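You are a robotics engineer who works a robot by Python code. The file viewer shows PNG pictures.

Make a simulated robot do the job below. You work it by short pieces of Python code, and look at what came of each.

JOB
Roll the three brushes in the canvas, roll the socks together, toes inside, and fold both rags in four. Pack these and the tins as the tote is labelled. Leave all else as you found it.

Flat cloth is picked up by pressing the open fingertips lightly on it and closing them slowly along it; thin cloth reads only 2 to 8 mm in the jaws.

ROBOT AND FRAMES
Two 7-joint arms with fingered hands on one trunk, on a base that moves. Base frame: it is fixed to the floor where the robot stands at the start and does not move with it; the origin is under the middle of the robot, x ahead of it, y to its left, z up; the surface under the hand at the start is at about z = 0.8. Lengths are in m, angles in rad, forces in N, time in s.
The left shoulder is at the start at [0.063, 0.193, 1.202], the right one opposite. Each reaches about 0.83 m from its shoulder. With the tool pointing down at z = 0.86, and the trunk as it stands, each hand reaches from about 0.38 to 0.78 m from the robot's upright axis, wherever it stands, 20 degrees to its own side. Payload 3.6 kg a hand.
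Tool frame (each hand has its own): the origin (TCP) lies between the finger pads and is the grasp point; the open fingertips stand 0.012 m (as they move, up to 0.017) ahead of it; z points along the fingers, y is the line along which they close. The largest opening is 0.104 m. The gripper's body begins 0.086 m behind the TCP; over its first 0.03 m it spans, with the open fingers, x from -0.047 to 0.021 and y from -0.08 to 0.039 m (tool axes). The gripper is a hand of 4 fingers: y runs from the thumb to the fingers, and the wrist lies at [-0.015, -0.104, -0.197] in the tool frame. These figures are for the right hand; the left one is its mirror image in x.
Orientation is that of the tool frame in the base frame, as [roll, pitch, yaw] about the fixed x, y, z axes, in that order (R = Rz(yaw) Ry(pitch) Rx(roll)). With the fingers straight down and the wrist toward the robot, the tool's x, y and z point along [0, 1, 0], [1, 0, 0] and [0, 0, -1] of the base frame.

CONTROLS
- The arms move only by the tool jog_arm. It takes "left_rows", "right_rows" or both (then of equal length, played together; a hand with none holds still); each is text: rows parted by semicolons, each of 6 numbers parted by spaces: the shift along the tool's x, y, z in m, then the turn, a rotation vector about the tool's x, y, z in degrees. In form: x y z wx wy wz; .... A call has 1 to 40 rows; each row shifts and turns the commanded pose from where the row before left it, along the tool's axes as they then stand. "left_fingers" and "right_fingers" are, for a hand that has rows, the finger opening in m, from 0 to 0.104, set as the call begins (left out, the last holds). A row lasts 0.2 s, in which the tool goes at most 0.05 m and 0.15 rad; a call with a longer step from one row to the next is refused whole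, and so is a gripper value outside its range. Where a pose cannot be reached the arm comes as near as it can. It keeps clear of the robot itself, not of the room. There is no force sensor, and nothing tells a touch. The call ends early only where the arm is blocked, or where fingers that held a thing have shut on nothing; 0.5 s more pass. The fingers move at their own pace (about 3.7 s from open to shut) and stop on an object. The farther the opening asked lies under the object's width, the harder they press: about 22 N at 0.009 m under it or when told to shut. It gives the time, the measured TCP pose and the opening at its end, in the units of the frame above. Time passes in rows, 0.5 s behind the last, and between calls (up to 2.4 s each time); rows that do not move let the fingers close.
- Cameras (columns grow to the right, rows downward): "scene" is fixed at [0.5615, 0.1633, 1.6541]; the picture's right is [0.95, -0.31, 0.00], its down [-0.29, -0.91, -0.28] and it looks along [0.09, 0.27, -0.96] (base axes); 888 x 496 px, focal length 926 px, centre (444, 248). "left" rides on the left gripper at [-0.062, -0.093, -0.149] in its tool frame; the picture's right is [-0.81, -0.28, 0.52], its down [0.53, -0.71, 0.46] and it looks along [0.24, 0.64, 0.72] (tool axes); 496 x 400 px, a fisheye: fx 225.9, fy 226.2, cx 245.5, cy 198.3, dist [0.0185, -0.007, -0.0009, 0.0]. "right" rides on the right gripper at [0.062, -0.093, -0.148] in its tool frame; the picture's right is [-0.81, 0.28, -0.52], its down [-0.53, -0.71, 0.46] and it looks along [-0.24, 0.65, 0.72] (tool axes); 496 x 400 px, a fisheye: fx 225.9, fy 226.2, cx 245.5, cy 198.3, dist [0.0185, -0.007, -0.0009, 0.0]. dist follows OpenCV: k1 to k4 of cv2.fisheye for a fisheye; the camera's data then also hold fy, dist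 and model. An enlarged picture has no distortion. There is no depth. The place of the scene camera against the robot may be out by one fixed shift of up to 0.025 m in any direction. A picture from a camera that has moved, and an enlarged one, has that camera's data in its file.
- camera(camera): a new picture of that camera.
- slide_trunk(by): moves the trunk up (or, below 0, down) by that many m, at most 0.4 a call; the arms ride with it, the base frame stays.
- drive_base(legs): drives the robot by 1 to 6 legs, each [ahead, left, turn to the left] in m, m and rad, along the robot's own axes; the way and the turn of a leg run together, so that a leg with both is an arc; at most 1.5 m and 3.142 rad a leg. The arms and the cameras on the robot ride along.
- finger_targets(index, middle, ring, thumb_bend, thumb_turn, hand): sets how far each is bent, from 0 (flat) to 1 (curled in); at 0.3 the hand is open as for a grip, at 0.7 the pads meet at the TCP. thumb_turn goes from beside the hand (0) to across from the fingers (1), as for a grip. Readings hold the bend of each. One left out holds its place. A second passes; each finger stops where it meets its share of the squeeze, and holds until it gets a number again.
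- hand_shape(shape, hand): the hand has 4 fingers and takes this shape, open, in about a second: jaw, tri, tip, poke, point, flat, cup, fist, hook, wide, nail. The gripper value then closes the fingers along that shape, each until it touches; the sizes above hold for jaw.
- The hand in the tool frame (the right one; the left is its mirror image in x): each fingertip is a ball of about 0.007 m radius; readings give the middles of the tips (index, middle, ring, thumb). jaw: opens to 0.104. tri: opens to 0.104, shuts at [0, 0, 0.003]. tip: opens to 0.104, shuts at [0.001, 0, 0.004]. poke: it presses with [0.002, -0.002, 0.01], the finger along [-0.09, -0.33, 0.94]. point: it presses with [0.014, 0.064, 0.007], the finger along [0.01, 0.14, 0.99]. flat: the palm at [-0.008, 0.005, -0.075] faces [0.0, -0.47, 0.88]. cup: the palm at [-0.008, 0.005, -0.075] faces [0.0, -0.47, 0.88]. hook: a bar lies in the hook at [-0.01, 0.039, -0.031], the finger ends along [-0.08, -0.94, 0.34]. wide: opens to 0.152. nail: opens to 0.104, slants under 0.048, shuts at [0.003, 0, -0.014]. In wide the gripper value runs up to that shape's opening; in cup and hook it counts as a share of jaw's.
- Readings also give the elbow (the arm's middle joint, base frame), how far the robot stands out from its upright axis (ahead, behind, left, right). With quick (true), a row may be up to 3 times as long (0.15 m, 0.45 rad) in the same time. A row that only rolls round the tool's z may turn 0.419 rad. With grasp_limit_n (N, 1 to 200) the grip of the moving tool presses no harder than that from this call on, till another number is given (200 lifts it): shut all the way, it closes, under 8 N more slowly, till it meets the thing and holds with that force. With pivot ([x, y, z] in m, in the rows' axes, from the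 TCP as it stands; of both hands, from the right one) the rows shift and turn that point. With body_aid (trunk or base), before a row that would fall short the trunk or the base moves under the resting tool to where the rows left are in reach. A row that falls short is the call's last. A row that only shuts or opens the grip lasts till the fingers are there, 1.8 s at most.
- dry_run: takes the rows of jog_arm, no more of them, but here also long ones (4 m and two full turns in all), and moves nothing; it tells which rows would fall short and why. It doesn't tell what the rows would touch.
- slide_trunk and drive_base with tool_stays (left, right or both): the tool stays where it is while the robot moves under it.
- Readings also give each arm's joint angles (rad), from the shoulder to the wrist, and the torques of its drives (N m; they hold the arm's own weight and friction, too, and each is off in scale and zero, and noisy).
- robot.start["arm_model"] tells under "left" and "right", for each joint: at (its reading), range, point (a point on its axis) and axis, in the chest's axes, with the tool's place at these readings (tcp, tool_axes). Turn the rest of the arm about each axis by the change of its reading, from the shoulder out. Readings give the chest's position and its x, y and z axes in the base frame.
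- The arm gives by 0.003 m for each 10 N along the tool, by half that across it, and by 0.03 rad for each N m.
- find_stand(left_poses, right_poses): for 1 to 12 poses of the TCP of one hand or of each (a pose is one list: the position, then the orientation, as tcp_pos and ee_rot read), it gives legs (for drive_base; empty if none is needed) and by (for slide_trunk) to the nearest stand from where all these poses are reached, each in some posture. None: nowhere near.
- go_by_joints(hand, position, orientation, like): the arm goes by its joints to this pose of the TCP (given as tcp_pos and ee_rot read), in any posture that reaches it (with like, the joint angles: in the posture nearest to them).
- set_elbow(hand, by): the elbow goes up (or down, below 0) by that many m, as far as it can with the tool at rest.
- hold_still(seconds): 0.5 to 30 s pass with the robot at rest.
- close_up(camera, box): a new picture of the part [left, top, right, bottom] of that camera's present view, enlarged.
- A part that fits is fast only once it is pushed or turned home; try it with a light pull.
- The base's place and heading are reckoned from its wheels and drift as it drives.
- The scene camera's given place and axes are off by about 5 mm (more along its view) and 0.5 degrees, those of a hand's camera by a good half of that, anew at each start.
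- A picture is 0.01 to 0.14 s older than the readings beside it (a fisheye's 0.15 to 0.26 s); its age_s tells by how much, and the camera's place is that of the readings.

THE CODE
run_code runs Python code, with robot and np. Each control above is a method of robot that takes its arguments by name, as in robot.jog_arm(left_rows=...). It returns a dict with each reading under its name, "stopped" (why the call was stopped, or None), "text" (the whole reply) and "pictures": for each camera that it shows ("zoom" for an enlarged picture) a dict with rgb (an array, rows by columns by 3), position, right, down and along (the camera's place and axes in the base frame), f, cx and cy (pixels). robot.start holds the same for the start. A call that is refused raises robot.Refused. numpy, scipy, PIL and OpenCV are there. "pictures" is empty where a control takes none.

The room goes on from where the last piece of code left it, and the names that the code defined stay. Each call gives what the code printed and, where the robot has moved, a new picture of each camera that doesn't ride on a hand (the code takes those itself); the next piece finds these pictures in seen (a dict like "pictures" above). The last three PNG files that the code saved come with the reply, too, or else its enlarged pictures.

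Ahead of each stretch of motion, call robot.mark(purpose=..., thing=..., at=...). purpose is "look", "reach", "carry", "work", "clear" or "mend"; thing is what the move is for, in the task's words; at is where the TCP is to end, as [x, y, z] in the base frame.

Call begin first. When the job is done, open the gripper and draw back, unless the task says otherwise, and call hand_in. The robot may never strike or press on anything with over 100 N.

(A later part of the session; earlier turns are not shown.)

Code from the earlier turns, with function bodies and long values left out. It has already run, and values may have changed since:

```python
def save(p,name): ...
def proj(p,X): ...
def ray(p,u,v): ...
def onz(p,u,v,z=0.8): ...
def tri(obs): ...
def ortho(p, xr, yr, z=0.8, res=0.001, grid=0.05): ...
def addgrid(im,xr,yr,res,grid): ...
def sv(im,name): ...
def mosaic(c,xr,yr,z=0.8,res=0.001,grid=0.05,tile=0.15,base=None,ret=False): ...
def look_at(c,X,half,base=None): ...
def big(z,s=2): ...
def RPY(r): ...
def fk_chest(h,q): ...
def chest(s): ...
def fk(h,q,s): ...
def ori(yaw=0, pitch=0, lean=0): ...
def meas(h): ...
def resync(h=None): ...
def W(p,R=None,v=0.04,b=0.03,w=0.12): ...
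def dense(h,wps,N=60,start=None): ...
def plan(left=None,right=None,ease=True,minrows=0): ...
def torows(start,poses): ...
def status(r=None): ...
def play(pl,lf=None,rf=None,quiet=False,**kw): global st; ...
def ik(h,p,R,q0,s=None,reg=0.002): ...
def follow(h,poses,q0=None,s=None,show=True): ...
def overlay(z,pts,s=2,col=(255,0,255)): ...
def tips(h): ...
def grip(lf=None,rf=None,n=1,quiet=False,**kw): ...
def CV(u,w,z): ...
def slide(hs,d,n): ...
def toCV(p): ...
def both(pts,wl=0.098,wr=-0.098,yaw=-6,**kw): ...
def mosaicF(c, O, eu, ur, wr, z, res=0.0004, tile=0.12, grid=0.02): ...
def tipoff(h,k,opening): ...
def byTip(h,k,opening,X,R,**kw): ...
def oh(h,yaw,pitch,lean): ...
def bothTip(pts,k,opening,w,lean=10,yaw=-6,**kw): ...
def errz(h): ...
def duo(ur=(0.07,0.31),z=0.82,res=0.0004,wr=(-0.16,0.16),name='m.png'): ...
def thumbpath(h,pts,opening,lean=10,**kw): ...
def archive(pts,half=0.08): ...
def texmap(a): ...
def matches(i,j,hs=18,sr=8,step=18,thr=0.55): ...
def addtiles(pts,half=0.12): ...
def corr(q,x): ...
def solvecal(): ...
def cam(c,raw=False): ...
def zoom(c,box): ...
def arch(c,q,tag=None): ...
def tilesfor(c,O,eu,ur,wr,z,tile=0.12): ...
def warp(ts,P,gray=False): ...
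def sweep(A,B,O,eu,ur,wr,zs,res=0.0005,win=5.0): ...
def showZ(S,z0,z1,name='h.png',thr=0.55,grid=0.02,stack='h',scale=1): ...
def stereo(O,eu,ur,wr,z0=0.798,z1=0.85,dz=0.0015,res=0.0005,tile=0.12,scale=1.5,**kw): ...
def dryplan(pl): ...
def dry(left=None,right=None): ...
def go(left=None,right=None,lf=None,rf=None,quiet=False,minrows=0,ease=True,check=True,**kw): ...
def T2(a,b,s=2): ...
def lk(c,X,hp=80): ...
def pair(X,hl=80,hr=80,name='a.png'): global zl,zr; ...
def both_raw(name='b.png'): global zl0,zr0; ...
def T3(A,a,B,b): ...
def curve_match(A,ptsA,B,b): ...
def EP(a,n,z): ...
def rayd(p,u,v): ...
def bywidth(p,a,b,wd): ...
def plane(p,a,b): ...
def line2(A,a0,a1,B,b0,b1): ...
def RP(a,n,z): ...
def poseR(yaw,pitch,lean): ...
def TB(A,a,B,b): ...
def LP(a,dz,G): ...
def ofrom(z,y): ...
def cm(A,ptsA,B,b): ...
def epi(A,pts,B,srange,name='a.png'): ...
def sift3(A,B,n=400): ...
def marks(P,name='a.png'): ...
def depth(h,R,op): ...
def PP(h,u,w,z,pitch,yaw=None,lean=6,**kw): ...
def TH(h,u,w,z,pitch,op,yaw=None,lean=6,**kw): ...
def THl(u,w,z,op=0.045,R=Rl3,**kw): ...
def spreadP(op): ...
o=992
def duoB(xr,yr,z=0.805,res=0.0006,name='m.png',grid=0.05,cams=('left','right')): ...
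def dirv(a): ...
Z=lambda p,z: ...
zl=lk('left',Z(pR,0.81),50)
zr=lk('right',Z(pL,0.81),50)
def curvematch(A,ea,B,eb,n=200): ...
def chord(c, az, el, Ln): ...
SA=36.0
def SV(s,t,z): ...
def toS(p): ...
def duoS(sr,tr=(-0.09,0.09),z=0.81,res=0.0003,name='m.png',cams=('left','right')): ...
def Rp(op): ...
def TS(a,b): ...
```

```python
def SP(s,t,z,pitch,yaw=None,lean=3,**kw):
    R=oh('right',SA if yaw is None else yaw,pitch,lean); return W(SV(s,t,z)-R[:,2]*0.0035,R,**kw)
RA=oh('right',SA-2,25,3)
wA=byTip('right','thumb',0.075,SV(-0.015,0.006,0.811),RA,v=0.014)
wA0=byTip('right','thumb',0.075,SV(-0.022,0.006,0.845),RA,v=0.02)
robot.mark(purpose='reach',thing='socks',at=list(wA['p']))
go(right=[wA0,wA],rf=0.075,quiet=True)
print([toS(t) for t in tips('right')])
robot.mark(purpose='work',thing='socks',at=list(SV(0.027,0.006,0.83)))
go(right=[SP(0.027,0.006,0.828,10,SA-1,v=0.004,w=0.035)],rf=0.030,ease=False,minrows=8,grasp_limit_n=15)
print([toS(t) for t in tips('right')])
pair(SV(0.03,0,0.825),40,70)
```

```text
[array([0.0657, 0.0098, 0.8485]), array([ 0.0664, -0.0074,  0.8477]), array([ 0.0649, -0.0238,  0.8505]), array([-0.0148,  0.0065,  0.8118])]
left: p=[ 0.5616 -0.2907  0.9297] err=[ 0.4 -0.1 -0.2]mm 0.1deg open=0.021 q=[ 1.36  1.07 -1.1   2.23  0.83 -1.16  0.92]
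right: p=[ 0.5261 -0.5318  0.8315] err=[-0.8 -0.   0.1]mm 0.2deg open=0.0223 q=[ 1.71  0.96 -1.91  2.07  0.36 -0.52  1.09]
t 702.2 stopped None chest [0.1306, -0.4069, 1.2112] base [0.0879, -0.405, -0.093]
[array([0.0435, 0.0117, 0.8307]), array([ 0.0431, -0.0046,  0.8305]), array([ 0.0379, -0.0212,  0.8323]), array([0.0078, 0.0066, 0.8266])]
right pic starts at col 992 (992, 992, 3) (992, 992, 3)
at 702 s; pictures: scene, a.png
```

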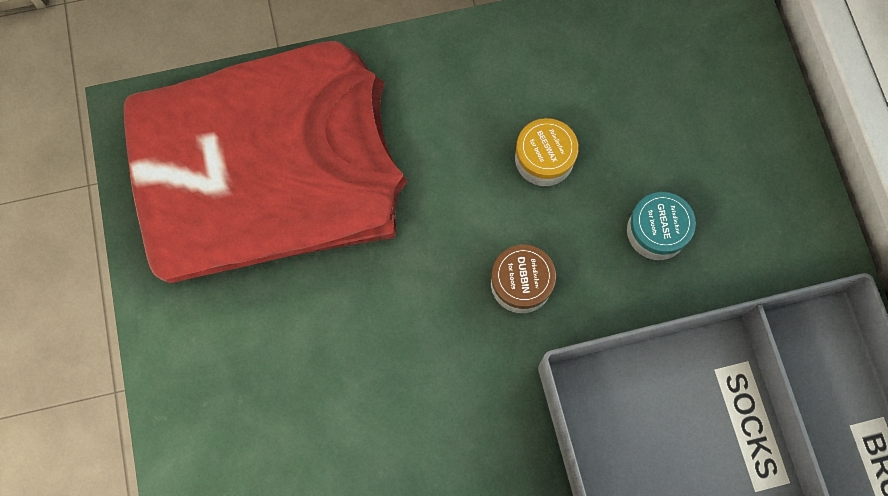

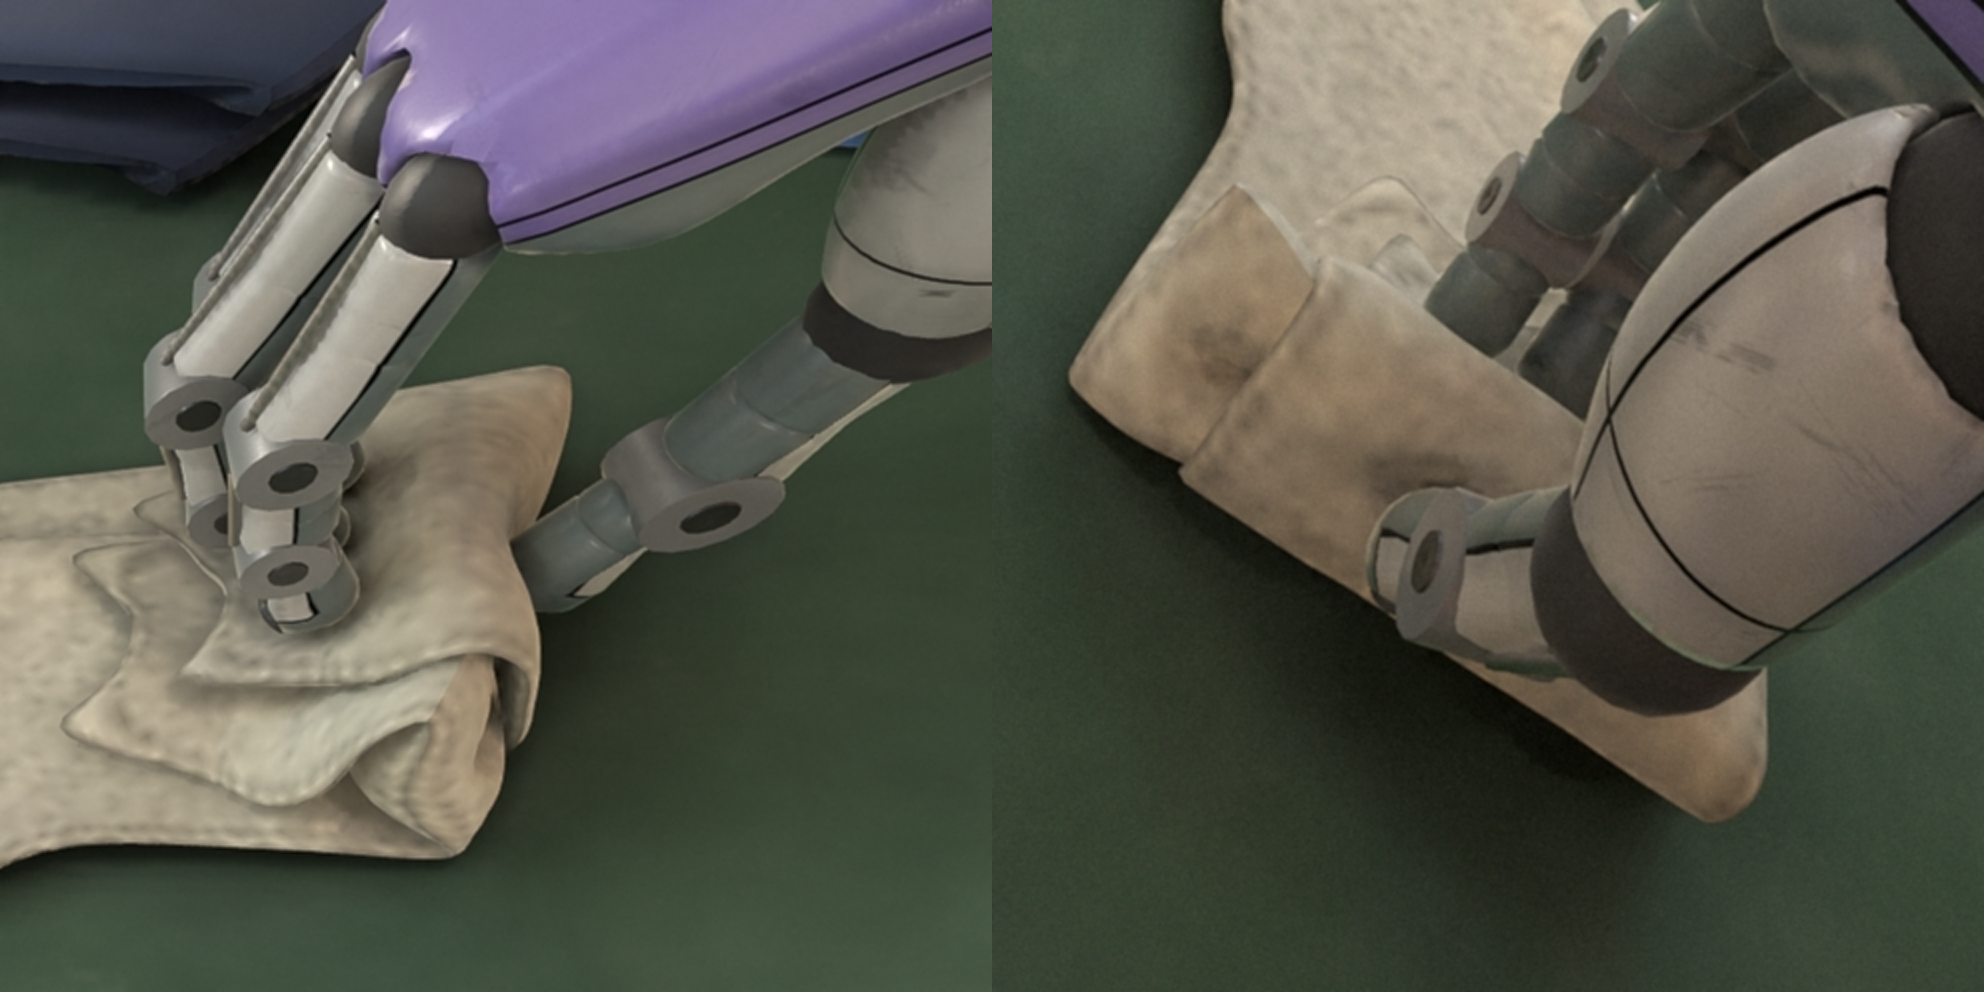

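```python
robot.mark(purpose='work',thing='socks',at=list(SV(0.05,0.006,0.84)))
try: go(right=[SP(0.036,0.006,0.834,-25,SA+1,w=0.12),SP(0.048,0.007,0.840,-62,SA+3,w=0.12)],rf=0.016)
except RuntimeError as e: print(e)
print([toS(t) for t in tips('right')])
pair(SV(0.04,0,0.825),40,70)
```

```text
left: p=[ 0.5616 -0.2906  0.9298] err=[ 0.4  0.  -0.1]mm 0.2deg open=0.021 q=[ 1.36  1.07 -1.1   2.23  0.83 -1.16  0.92]
right: p=[ 0.5456 -0.516   0.842 ] err=[-0.6  0.3  0.4]mm 0.3deg open=0.0109 q=[ 1.87  0.   -2.07  0.81  1.88 -1.55  0.04]
t 705.1 stopped None chest [0.1309, -0.4068, 1.2102] base [0.0879, -0.405, -0.093]
[array([0.0522, 0.0141, 0.8304]), array([ 0.0531, -0.0029,  0.8306]), array([ 0.0534, -0.0195,  0.8354]), array([0.0411, 0.0072, 0.8528])]
right pic starts at col 992 (992, 992, 3) (992, 992, 3)
at 705 s; pictures: scene, a.png
```

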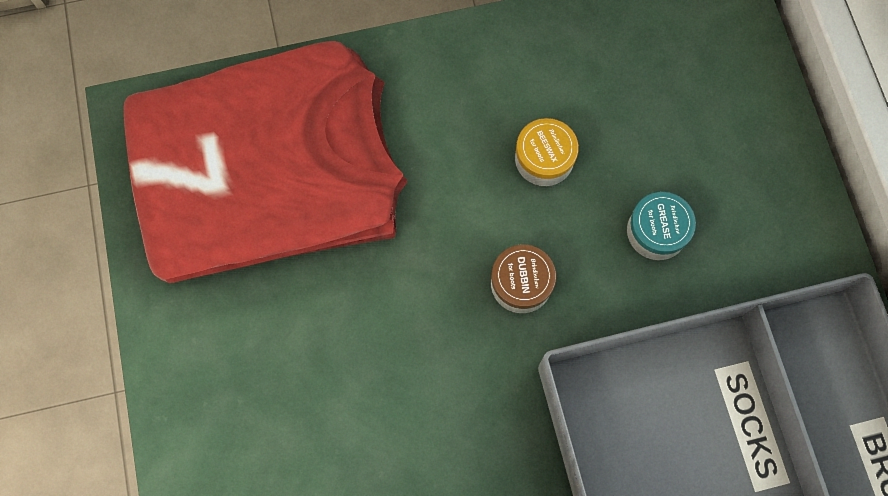

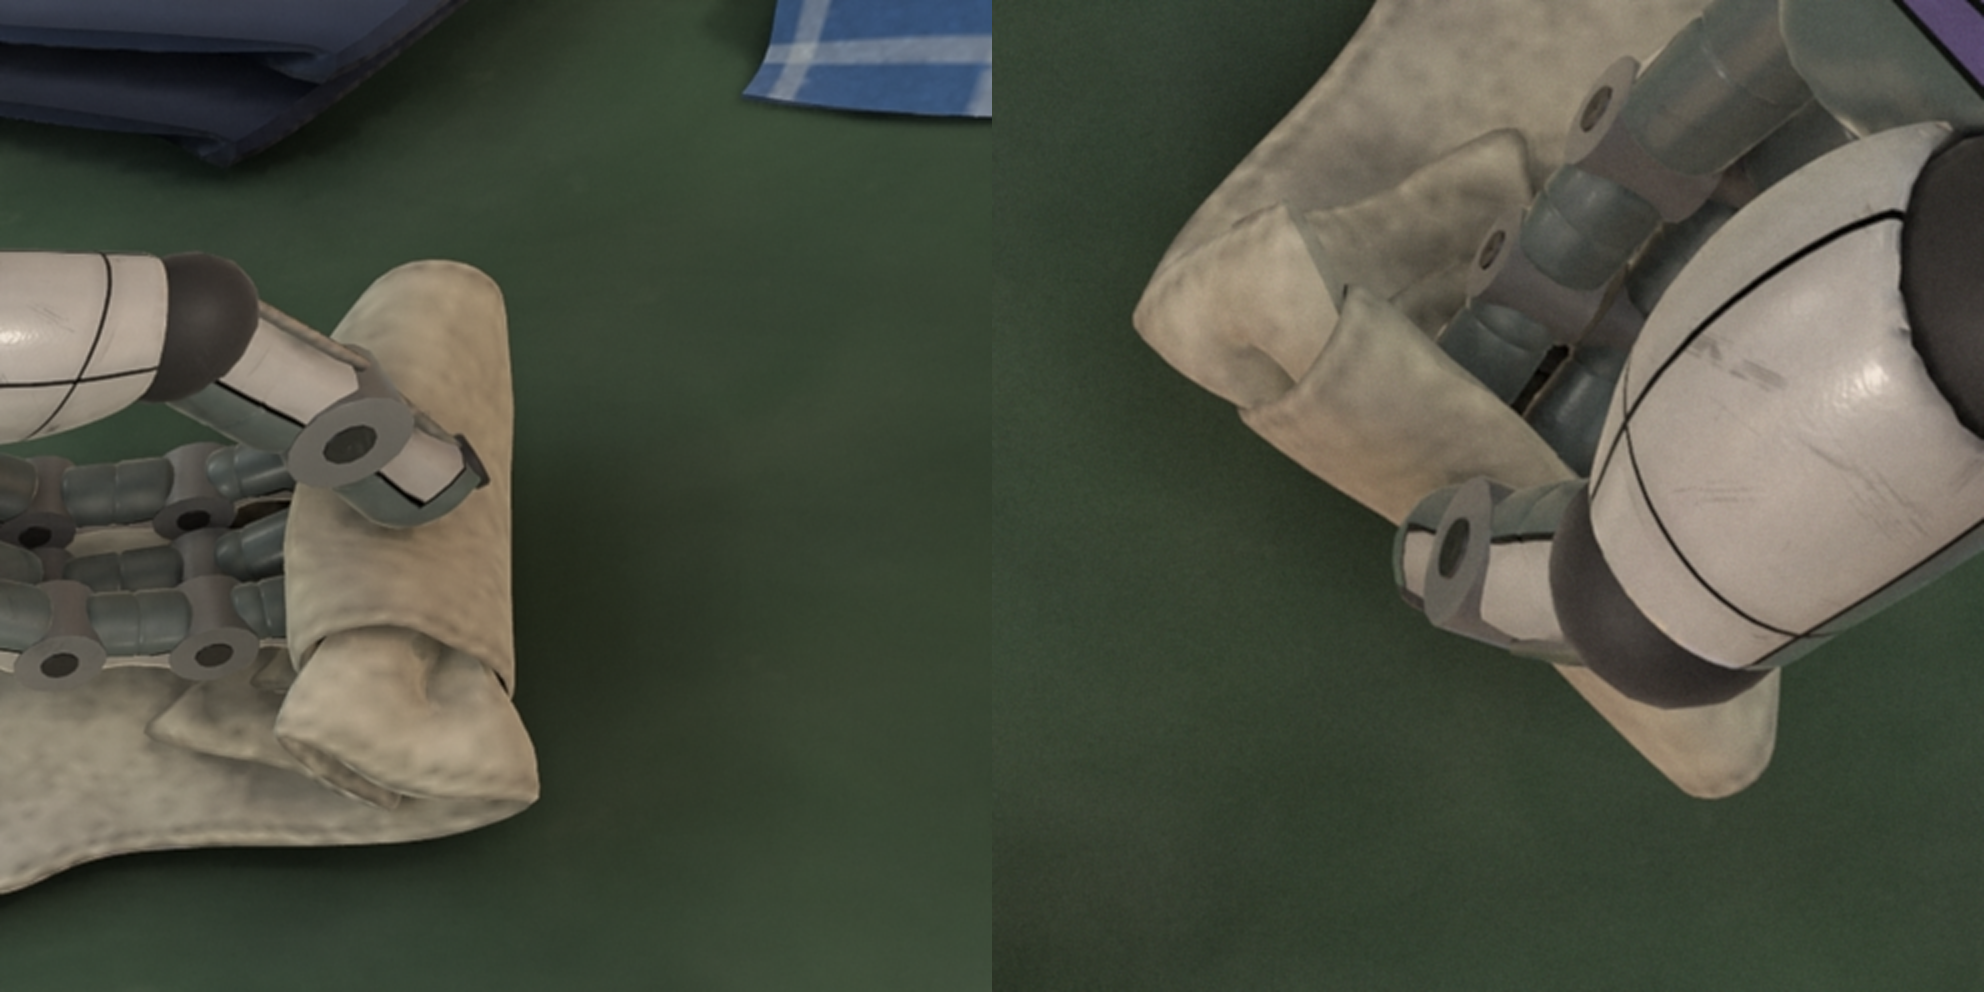

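```python
robot.mark(purpose='work',thing='socks',at=list(SV(0.068,0.008,0.839)))
try:
    go(right=[SP(0.068,0.008,0.838,-62,SA+4,v=0.009)],quiet=True)
    go(right=[SP(0.074,0.009,0.841,-59,SA+4,v=0.008)],rf=0.026,minrows=2,quiet=True)
except RuntimeError as e: print(e)
robot.mark(purpose='reach',thing='socks',at=list(SV(0.06,0.008,0.885)))
go(right=[SP(0.097,0.010,0.846,-54,SA+4,v=0.012,b=0.01),SP(0.095,0.010,0.876,-25,SA+4,v=0.02,w=0.14),SP(0.06,0.008,0.885,28,SA+4,v=0.02,w=0.14)])
pair(SV(0.06,0,0.825),40,70)
duoS((-0.02,0.22),tr=(-0.08,0.12),z=0.825,res=0.0003)
```

```text
left: p=[ 0.5617 -0.2904  0.9296] err=[ 0.5  0.2 -0.3]mm 0.1deg open=0.021 q=[ 1.36  1.07 -1.1   2.23  0.83 -1.16  0.92]
right: p=[ 0.5516 -0.5112  0.8878] err=[-0.1  0.3 -0.3]mm 0.4deg open=0.0271 q=[ 1.31  1.03 -1.4   2.08  0.33 -0.32  0.84]
t 711.0 stopped None chest [0.131, -0.4068, 1.2103] base [0.0879, -0.405, -0.093]
right pic starts at col 992 (992, 992, 3) (992, 992, 3)
at 711 s; pictures: scene, a.png, m.png
```

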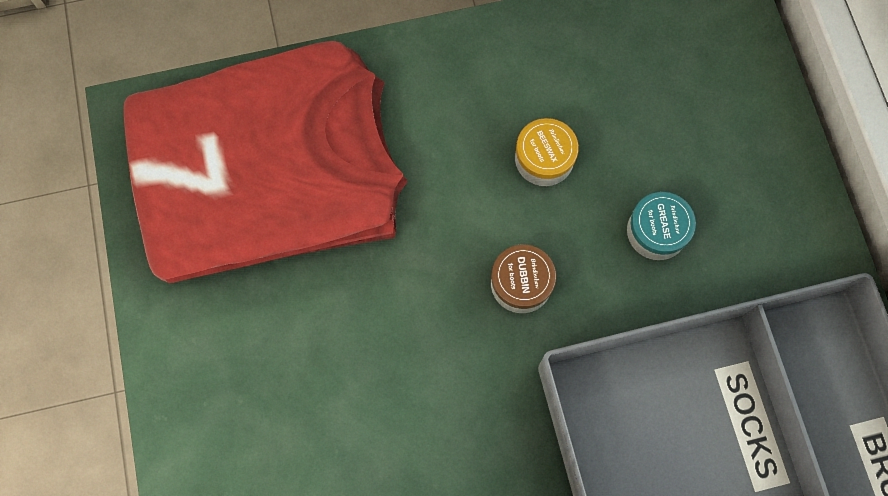

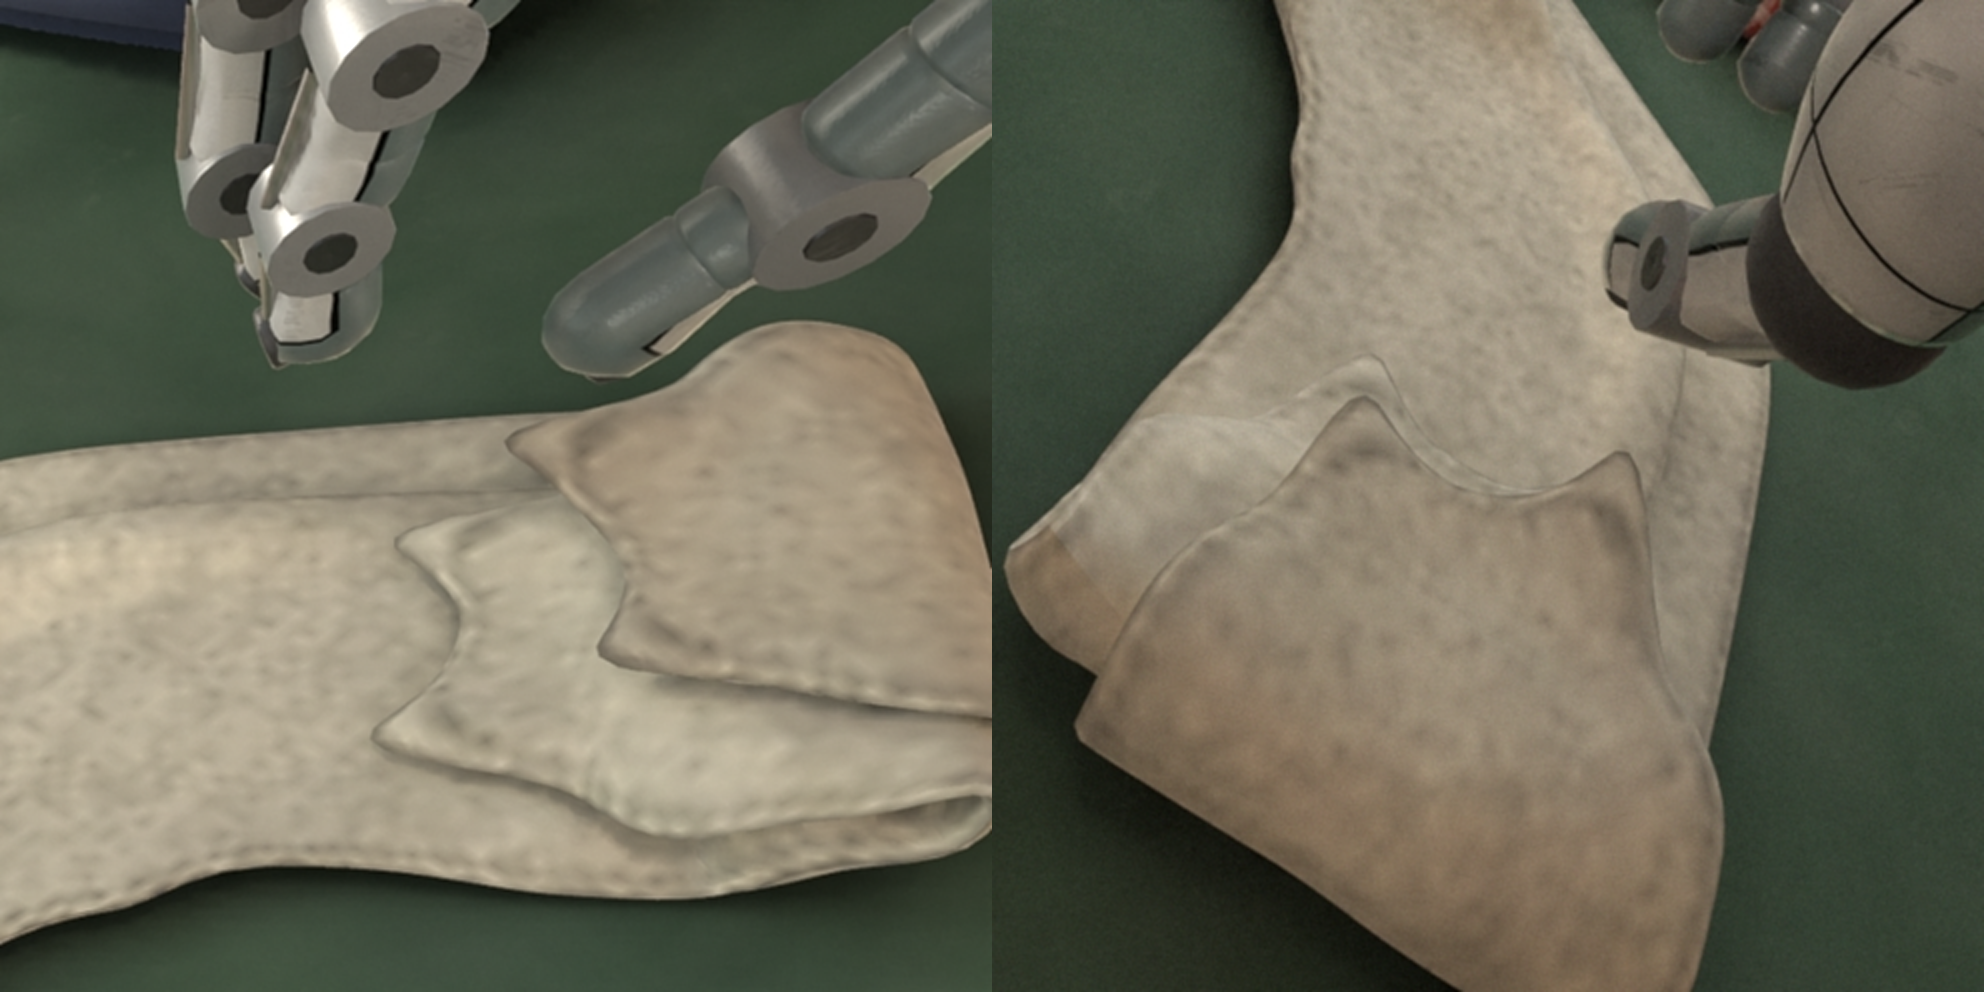

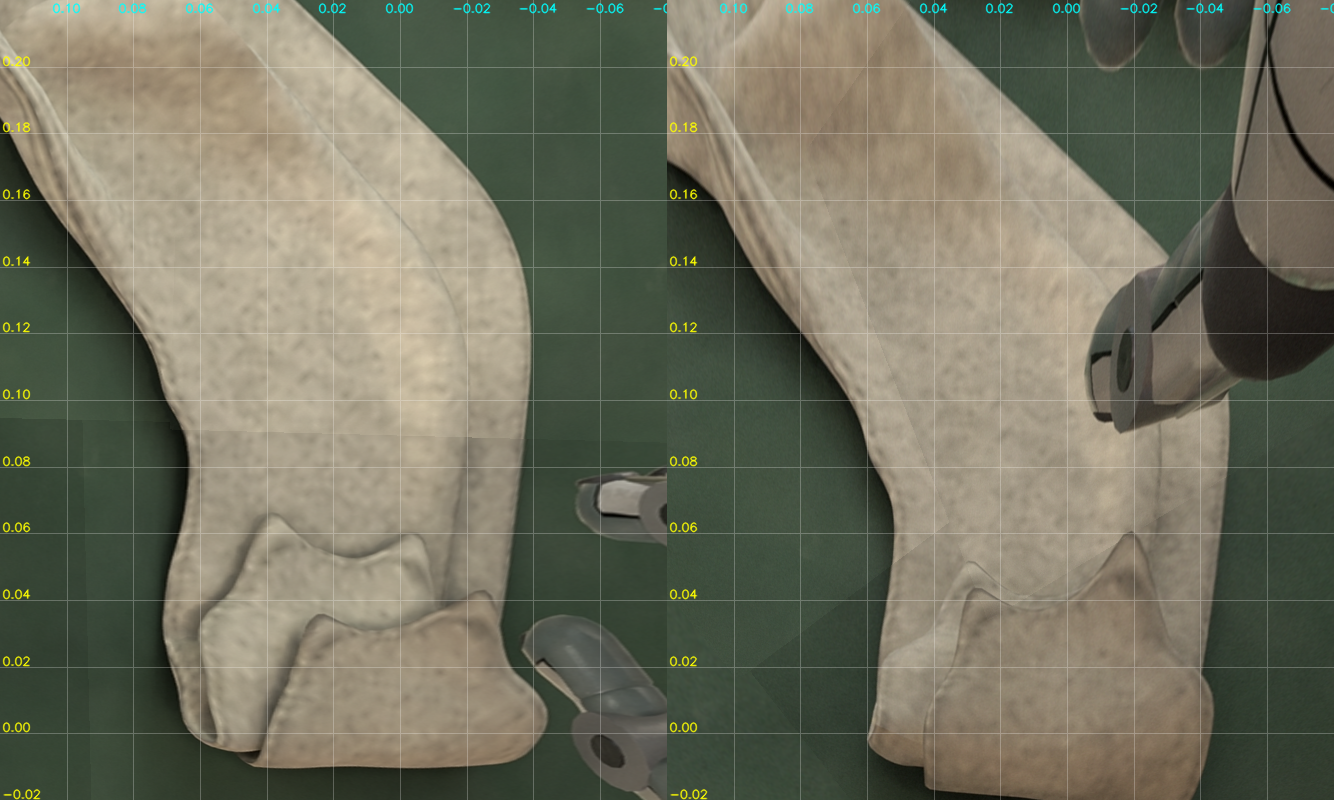

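```python
RA=oh('right',SA-1,33,3)
wA=byTip('right','thumb',0.048,SV(-0.026,0.014,0.8095),RA,v=0.014)
wA0=byTip('right','thumb',0.048,SV(-0.032,0.014,0.845),RA,v=0.025)
robot.mark(purpose='reach',thing='socks',at=list(wA['p']))
go(right=[wA0,wA],rf=0.048,quiet=True)
print([toS(t) for t in tips('right')])
robot.mark(purpose='work',thing='socks',at=list(SV(0.008,0.014,0.82)))
go(right=[SP(0.008,0.014,0.819,33,SA-1,v=0.004,w=0.035)],rf=0.0,ease=False,minrows=9,grasp_limit_n=15)
print([toS(t) for t in tips('right')])
pair(SV(0.02,0,0.825),40,70)
```

```text
[array([0.0266, 0.0185, 0.8424]), array([0.0271, 0.0015, 0.8416]), array([ 0.0254, -0.0163,  0.8444]), array([-0.0269,  0.0133,  0.8098])]
left: p=[ 0.5615 -0.2906  0.9297] err=[ 0.3  0.  -0.2]mm 0.1deg open=0.021 q=[ 1.36  1.07 -1.1   2.23  0.83 -1.16  0.92]
right: p=[ 0.505  -0.5373  0.822 ] err=[-0.8 -0.1  0.1]mm 0.3deg open=0.0 q=[ 0.62  1.   -0.91  2.05 -0.21 -0.18  1.04]
t 714.9 stopped None chest [0.1308, -0.4069, 1.2103] base [0.0879, -0.4051, -0.093]
[array([0.0129, 0.0215, 0.8211]), array([0.0116, 0.0023, 0.8191]), array([ 0.0067, -0.0139,  0.8204]), array([-0.0052,  0.0147,  0.8104])]
right pic starts at col 992 (992, 992, 3) (992, 992, 3)
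at 716 s; pictures: scene, a.png
```

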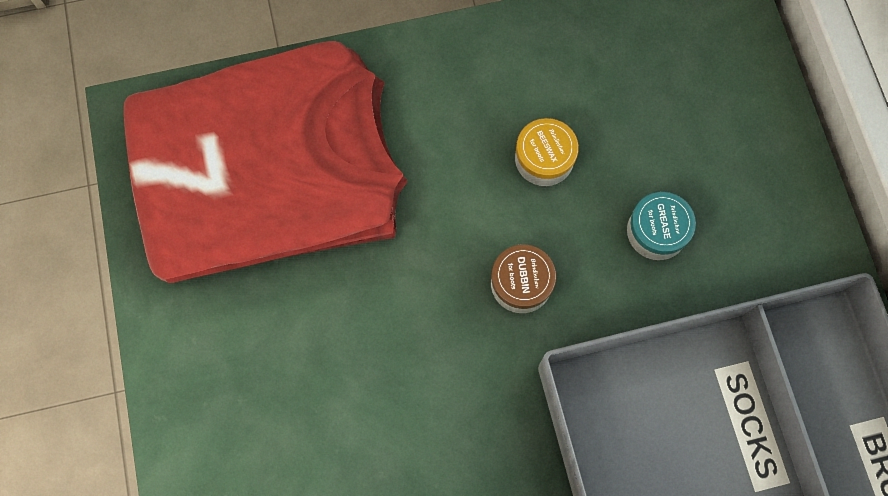

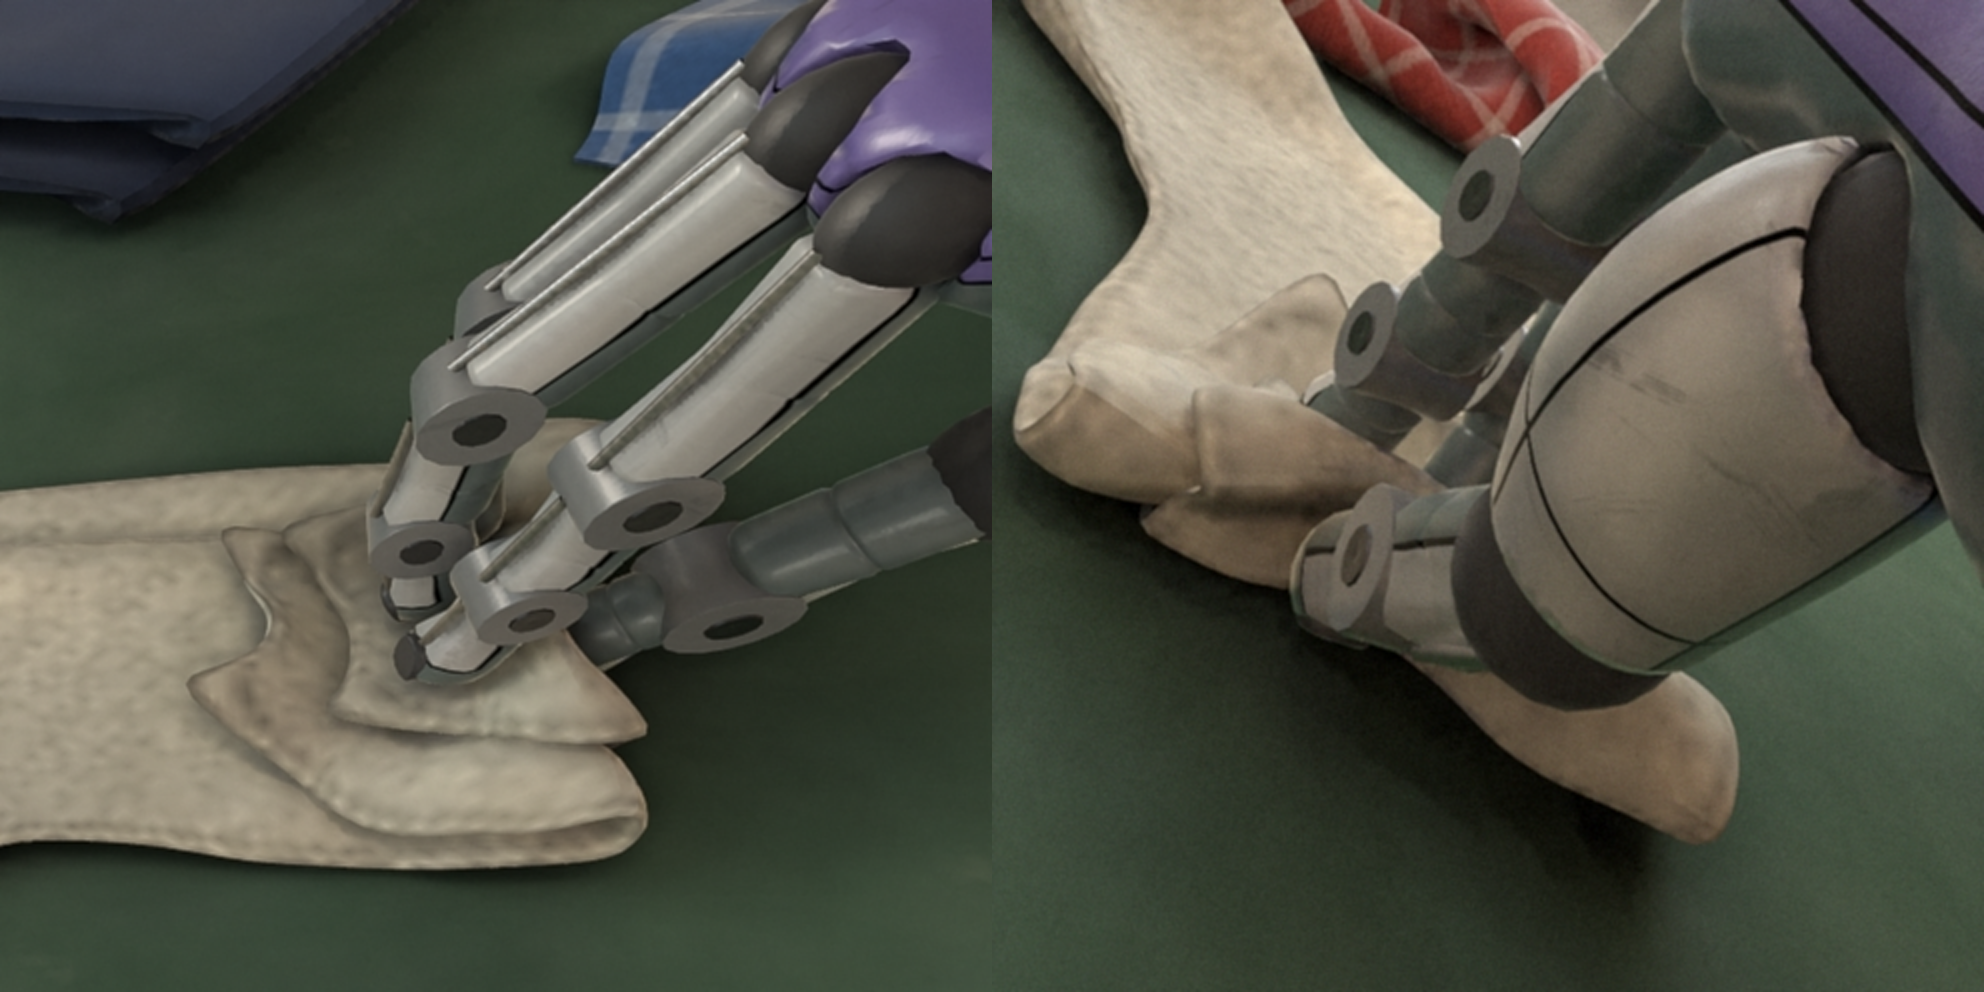

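```python
robot.mark(purpose='work',thing='socks',at=list(SV(0.05,0.014,0.872)))
try: go(right=[SP(0.012,0.014,0.850,5,SA+2,v=0.014,w=0.12),SP(0.030,0.014,0.872,-30,SA+5,v=0.014,w=0.12),SP(0.052,0.015,0.872,-60,SA+8,v=0.014,w=0.12)])
except RuntimeError as e: print(e)
pair(SV(0.04,0.01,0.84),40,70)
```

```text
left: p=[ 0.5616 -0.2908  0.9298] err=[ 0.4 -0.2 -0.1]mm 0.1deg open=0.021 q=[ 1.36  1.07 -1.1   2.23  0.83 -1.16  0.92]
right: p=[ 0.5442 -0.5083  0.8742] err=[-0.4 -1.   0.5]mm 0.2deg open=0.0 q=[ 1.84  0.09 -1.77  0.98  1.61 -1.7   0.09]
t 719.2 stopped None chest [0.1309, -0.4071, 1.2101] base [0.0879, -0.4051, -0.093]
right pic starts at col 992 (992, 992, 3) (992, 992, 3)
at 719 s; pictures: scene, a.png
```

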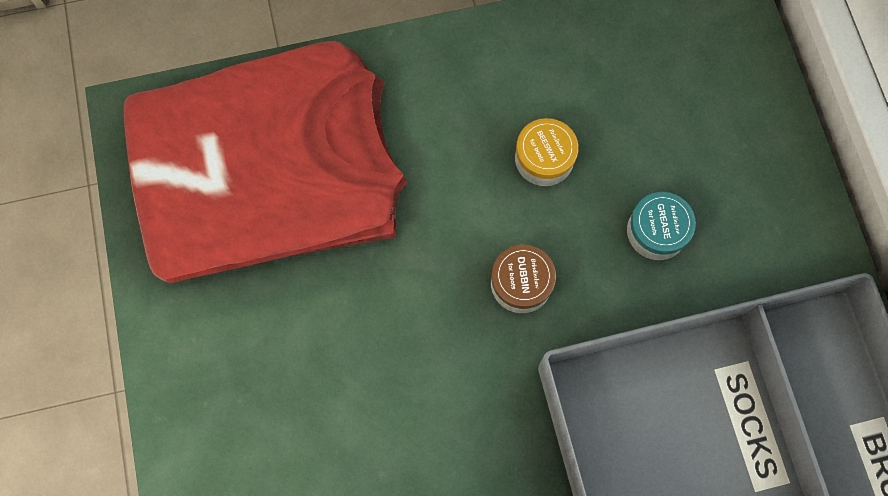

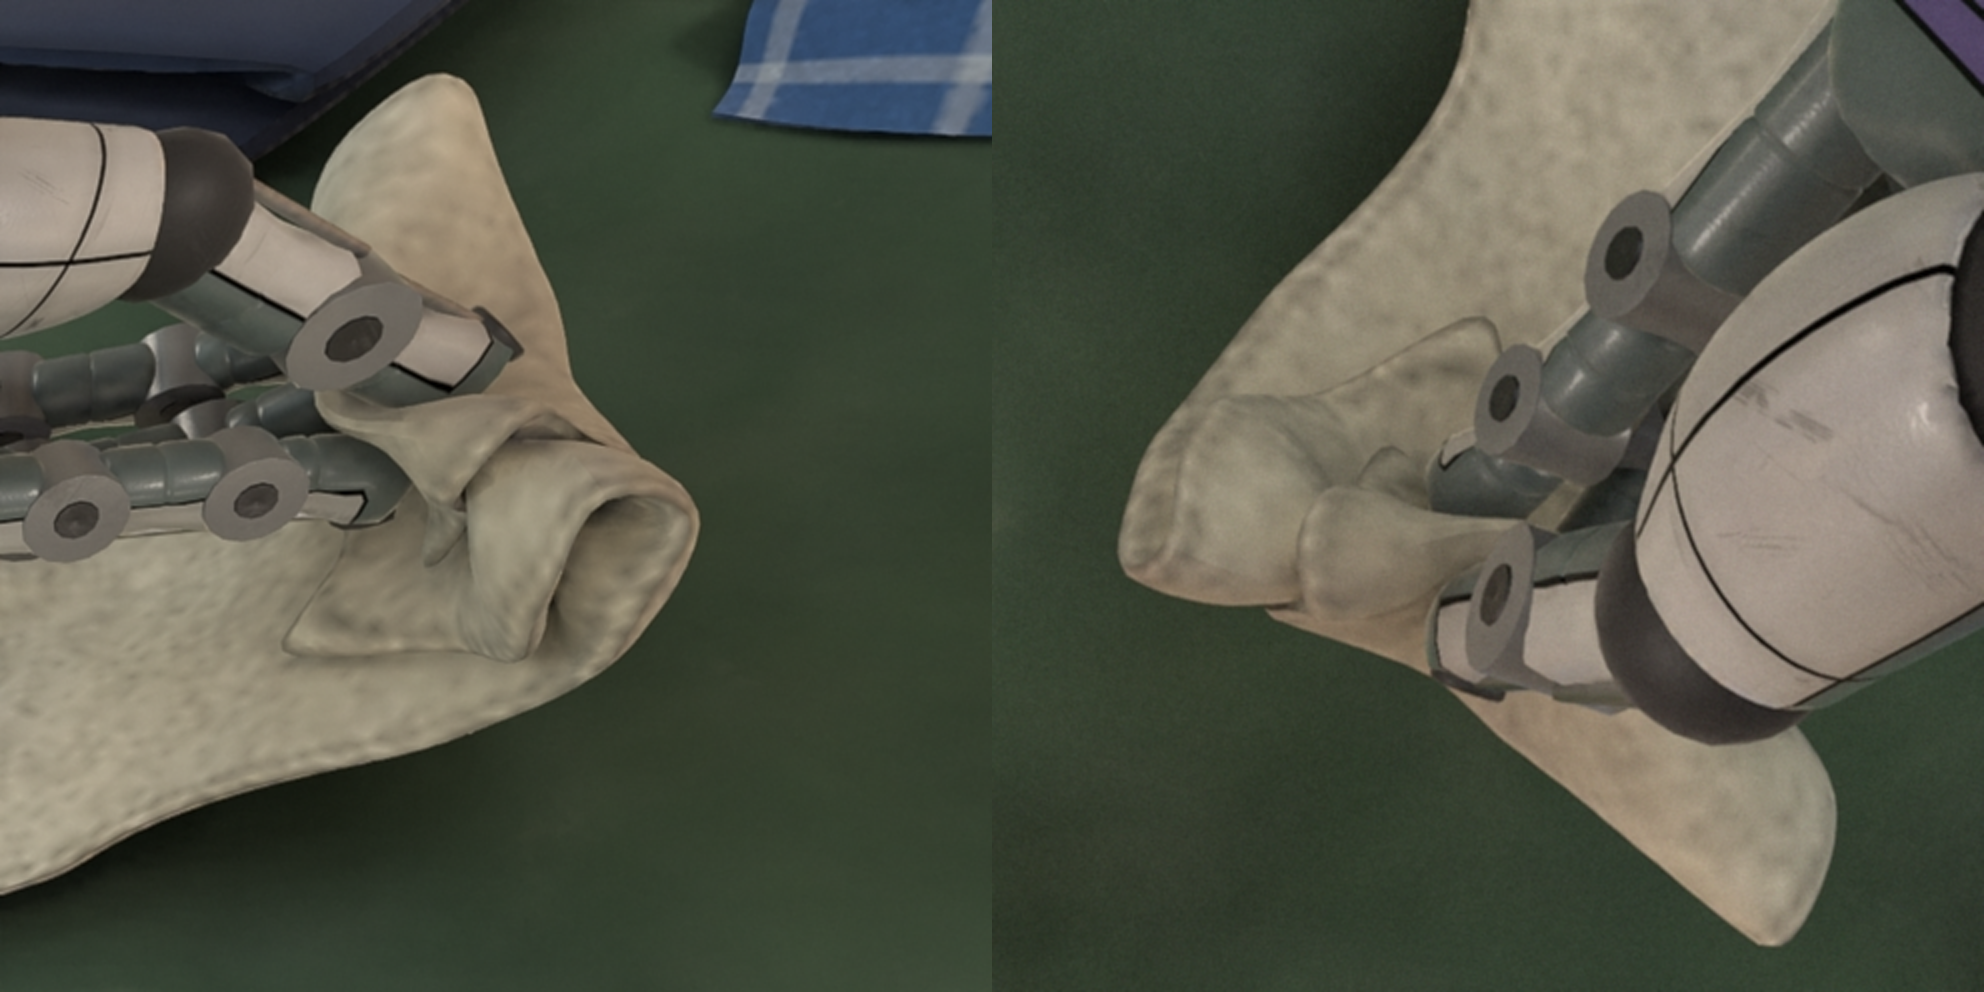

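```python
print('inner left ear',TS((285,647),(1480,318)))
print('inner shoulder',TS((525,657),(1215,400)))
print('inner loop end',TS((695,520),(1125,570)))
print('outer ear',TS((428,563),(1390,450)))
print([toS(t) for t in tips('right')])
duoS((-0.02,0.32),tr=(-0.08,0.22),z=0.81,res=0.0005)
```

```text
inner left ear (array([0.0566, 0.028 , 0.84  ]), 0.0011)
inner shoulder (array([0.0326, 0.0532, 0.8629]), 0.0008)
inner loop end (array([0.0205, 0.0514, 0.8872]), 0.0006)
outer ear (array([0.0406, 0.0297, 0.86  ]), 0.001)
[array([0.0509, 0.0223, 0.873 ]), array([0.0518, 0.0037, 0.8714]), array([ 0.0564, -0.0134,  0.8724]), array([0.0432, 0.0137, 0.8855])]
at 719 s; pictures: m.png
```

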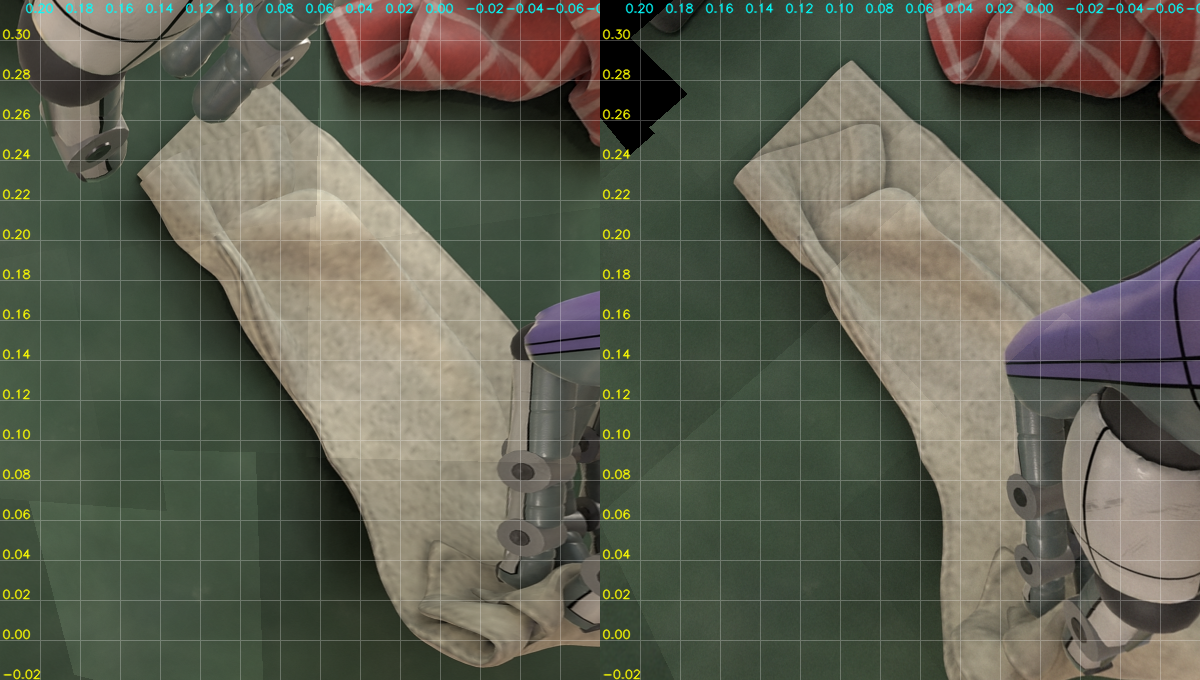

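```python
robot.mark(purpose='work',thing='socks',at=list(SV(0.102,0.02,0.841)))
Rr=[SP(0.058,0.015,0.852,-62,SA+9,v=0.012,b=0.01),SP(0.078,0.017,0.844,-62,SA+12,v=0.012),SP(0.104,0.021,0.840,-58,SA+16,v=0.012)]
try: go(right=Rr)
except RuntimeError as e: print(e)
pair(SV(0.08,0.015,0.83),42,70)
```

```text
left: p=[ 0.5616 -0.2904  0.9297] err=[ 0.4  0.2 -0.2]mm 0.1deg open=0.021 q=[ 1.36  1.07 -1.1   2.23  0.83 -1.16  0.92]
right: p=[ 0.582  -0.4717  0.8416] err=[-0.8 -0.  -0.3]mm 0.2deg open=0.0 q=[ 1.74 -0.25 -1.79  0.38  1.53 -1.64 -0.3 ]
t 720.9 stopped None chest [0.1309, -0.4066, 1.21] base [0.0879, -0.405, -0.093]
right pic starts at col 992 (992, 992, 3) (992, 992, 3)
at 721 s; pictures: scene, a.png
```

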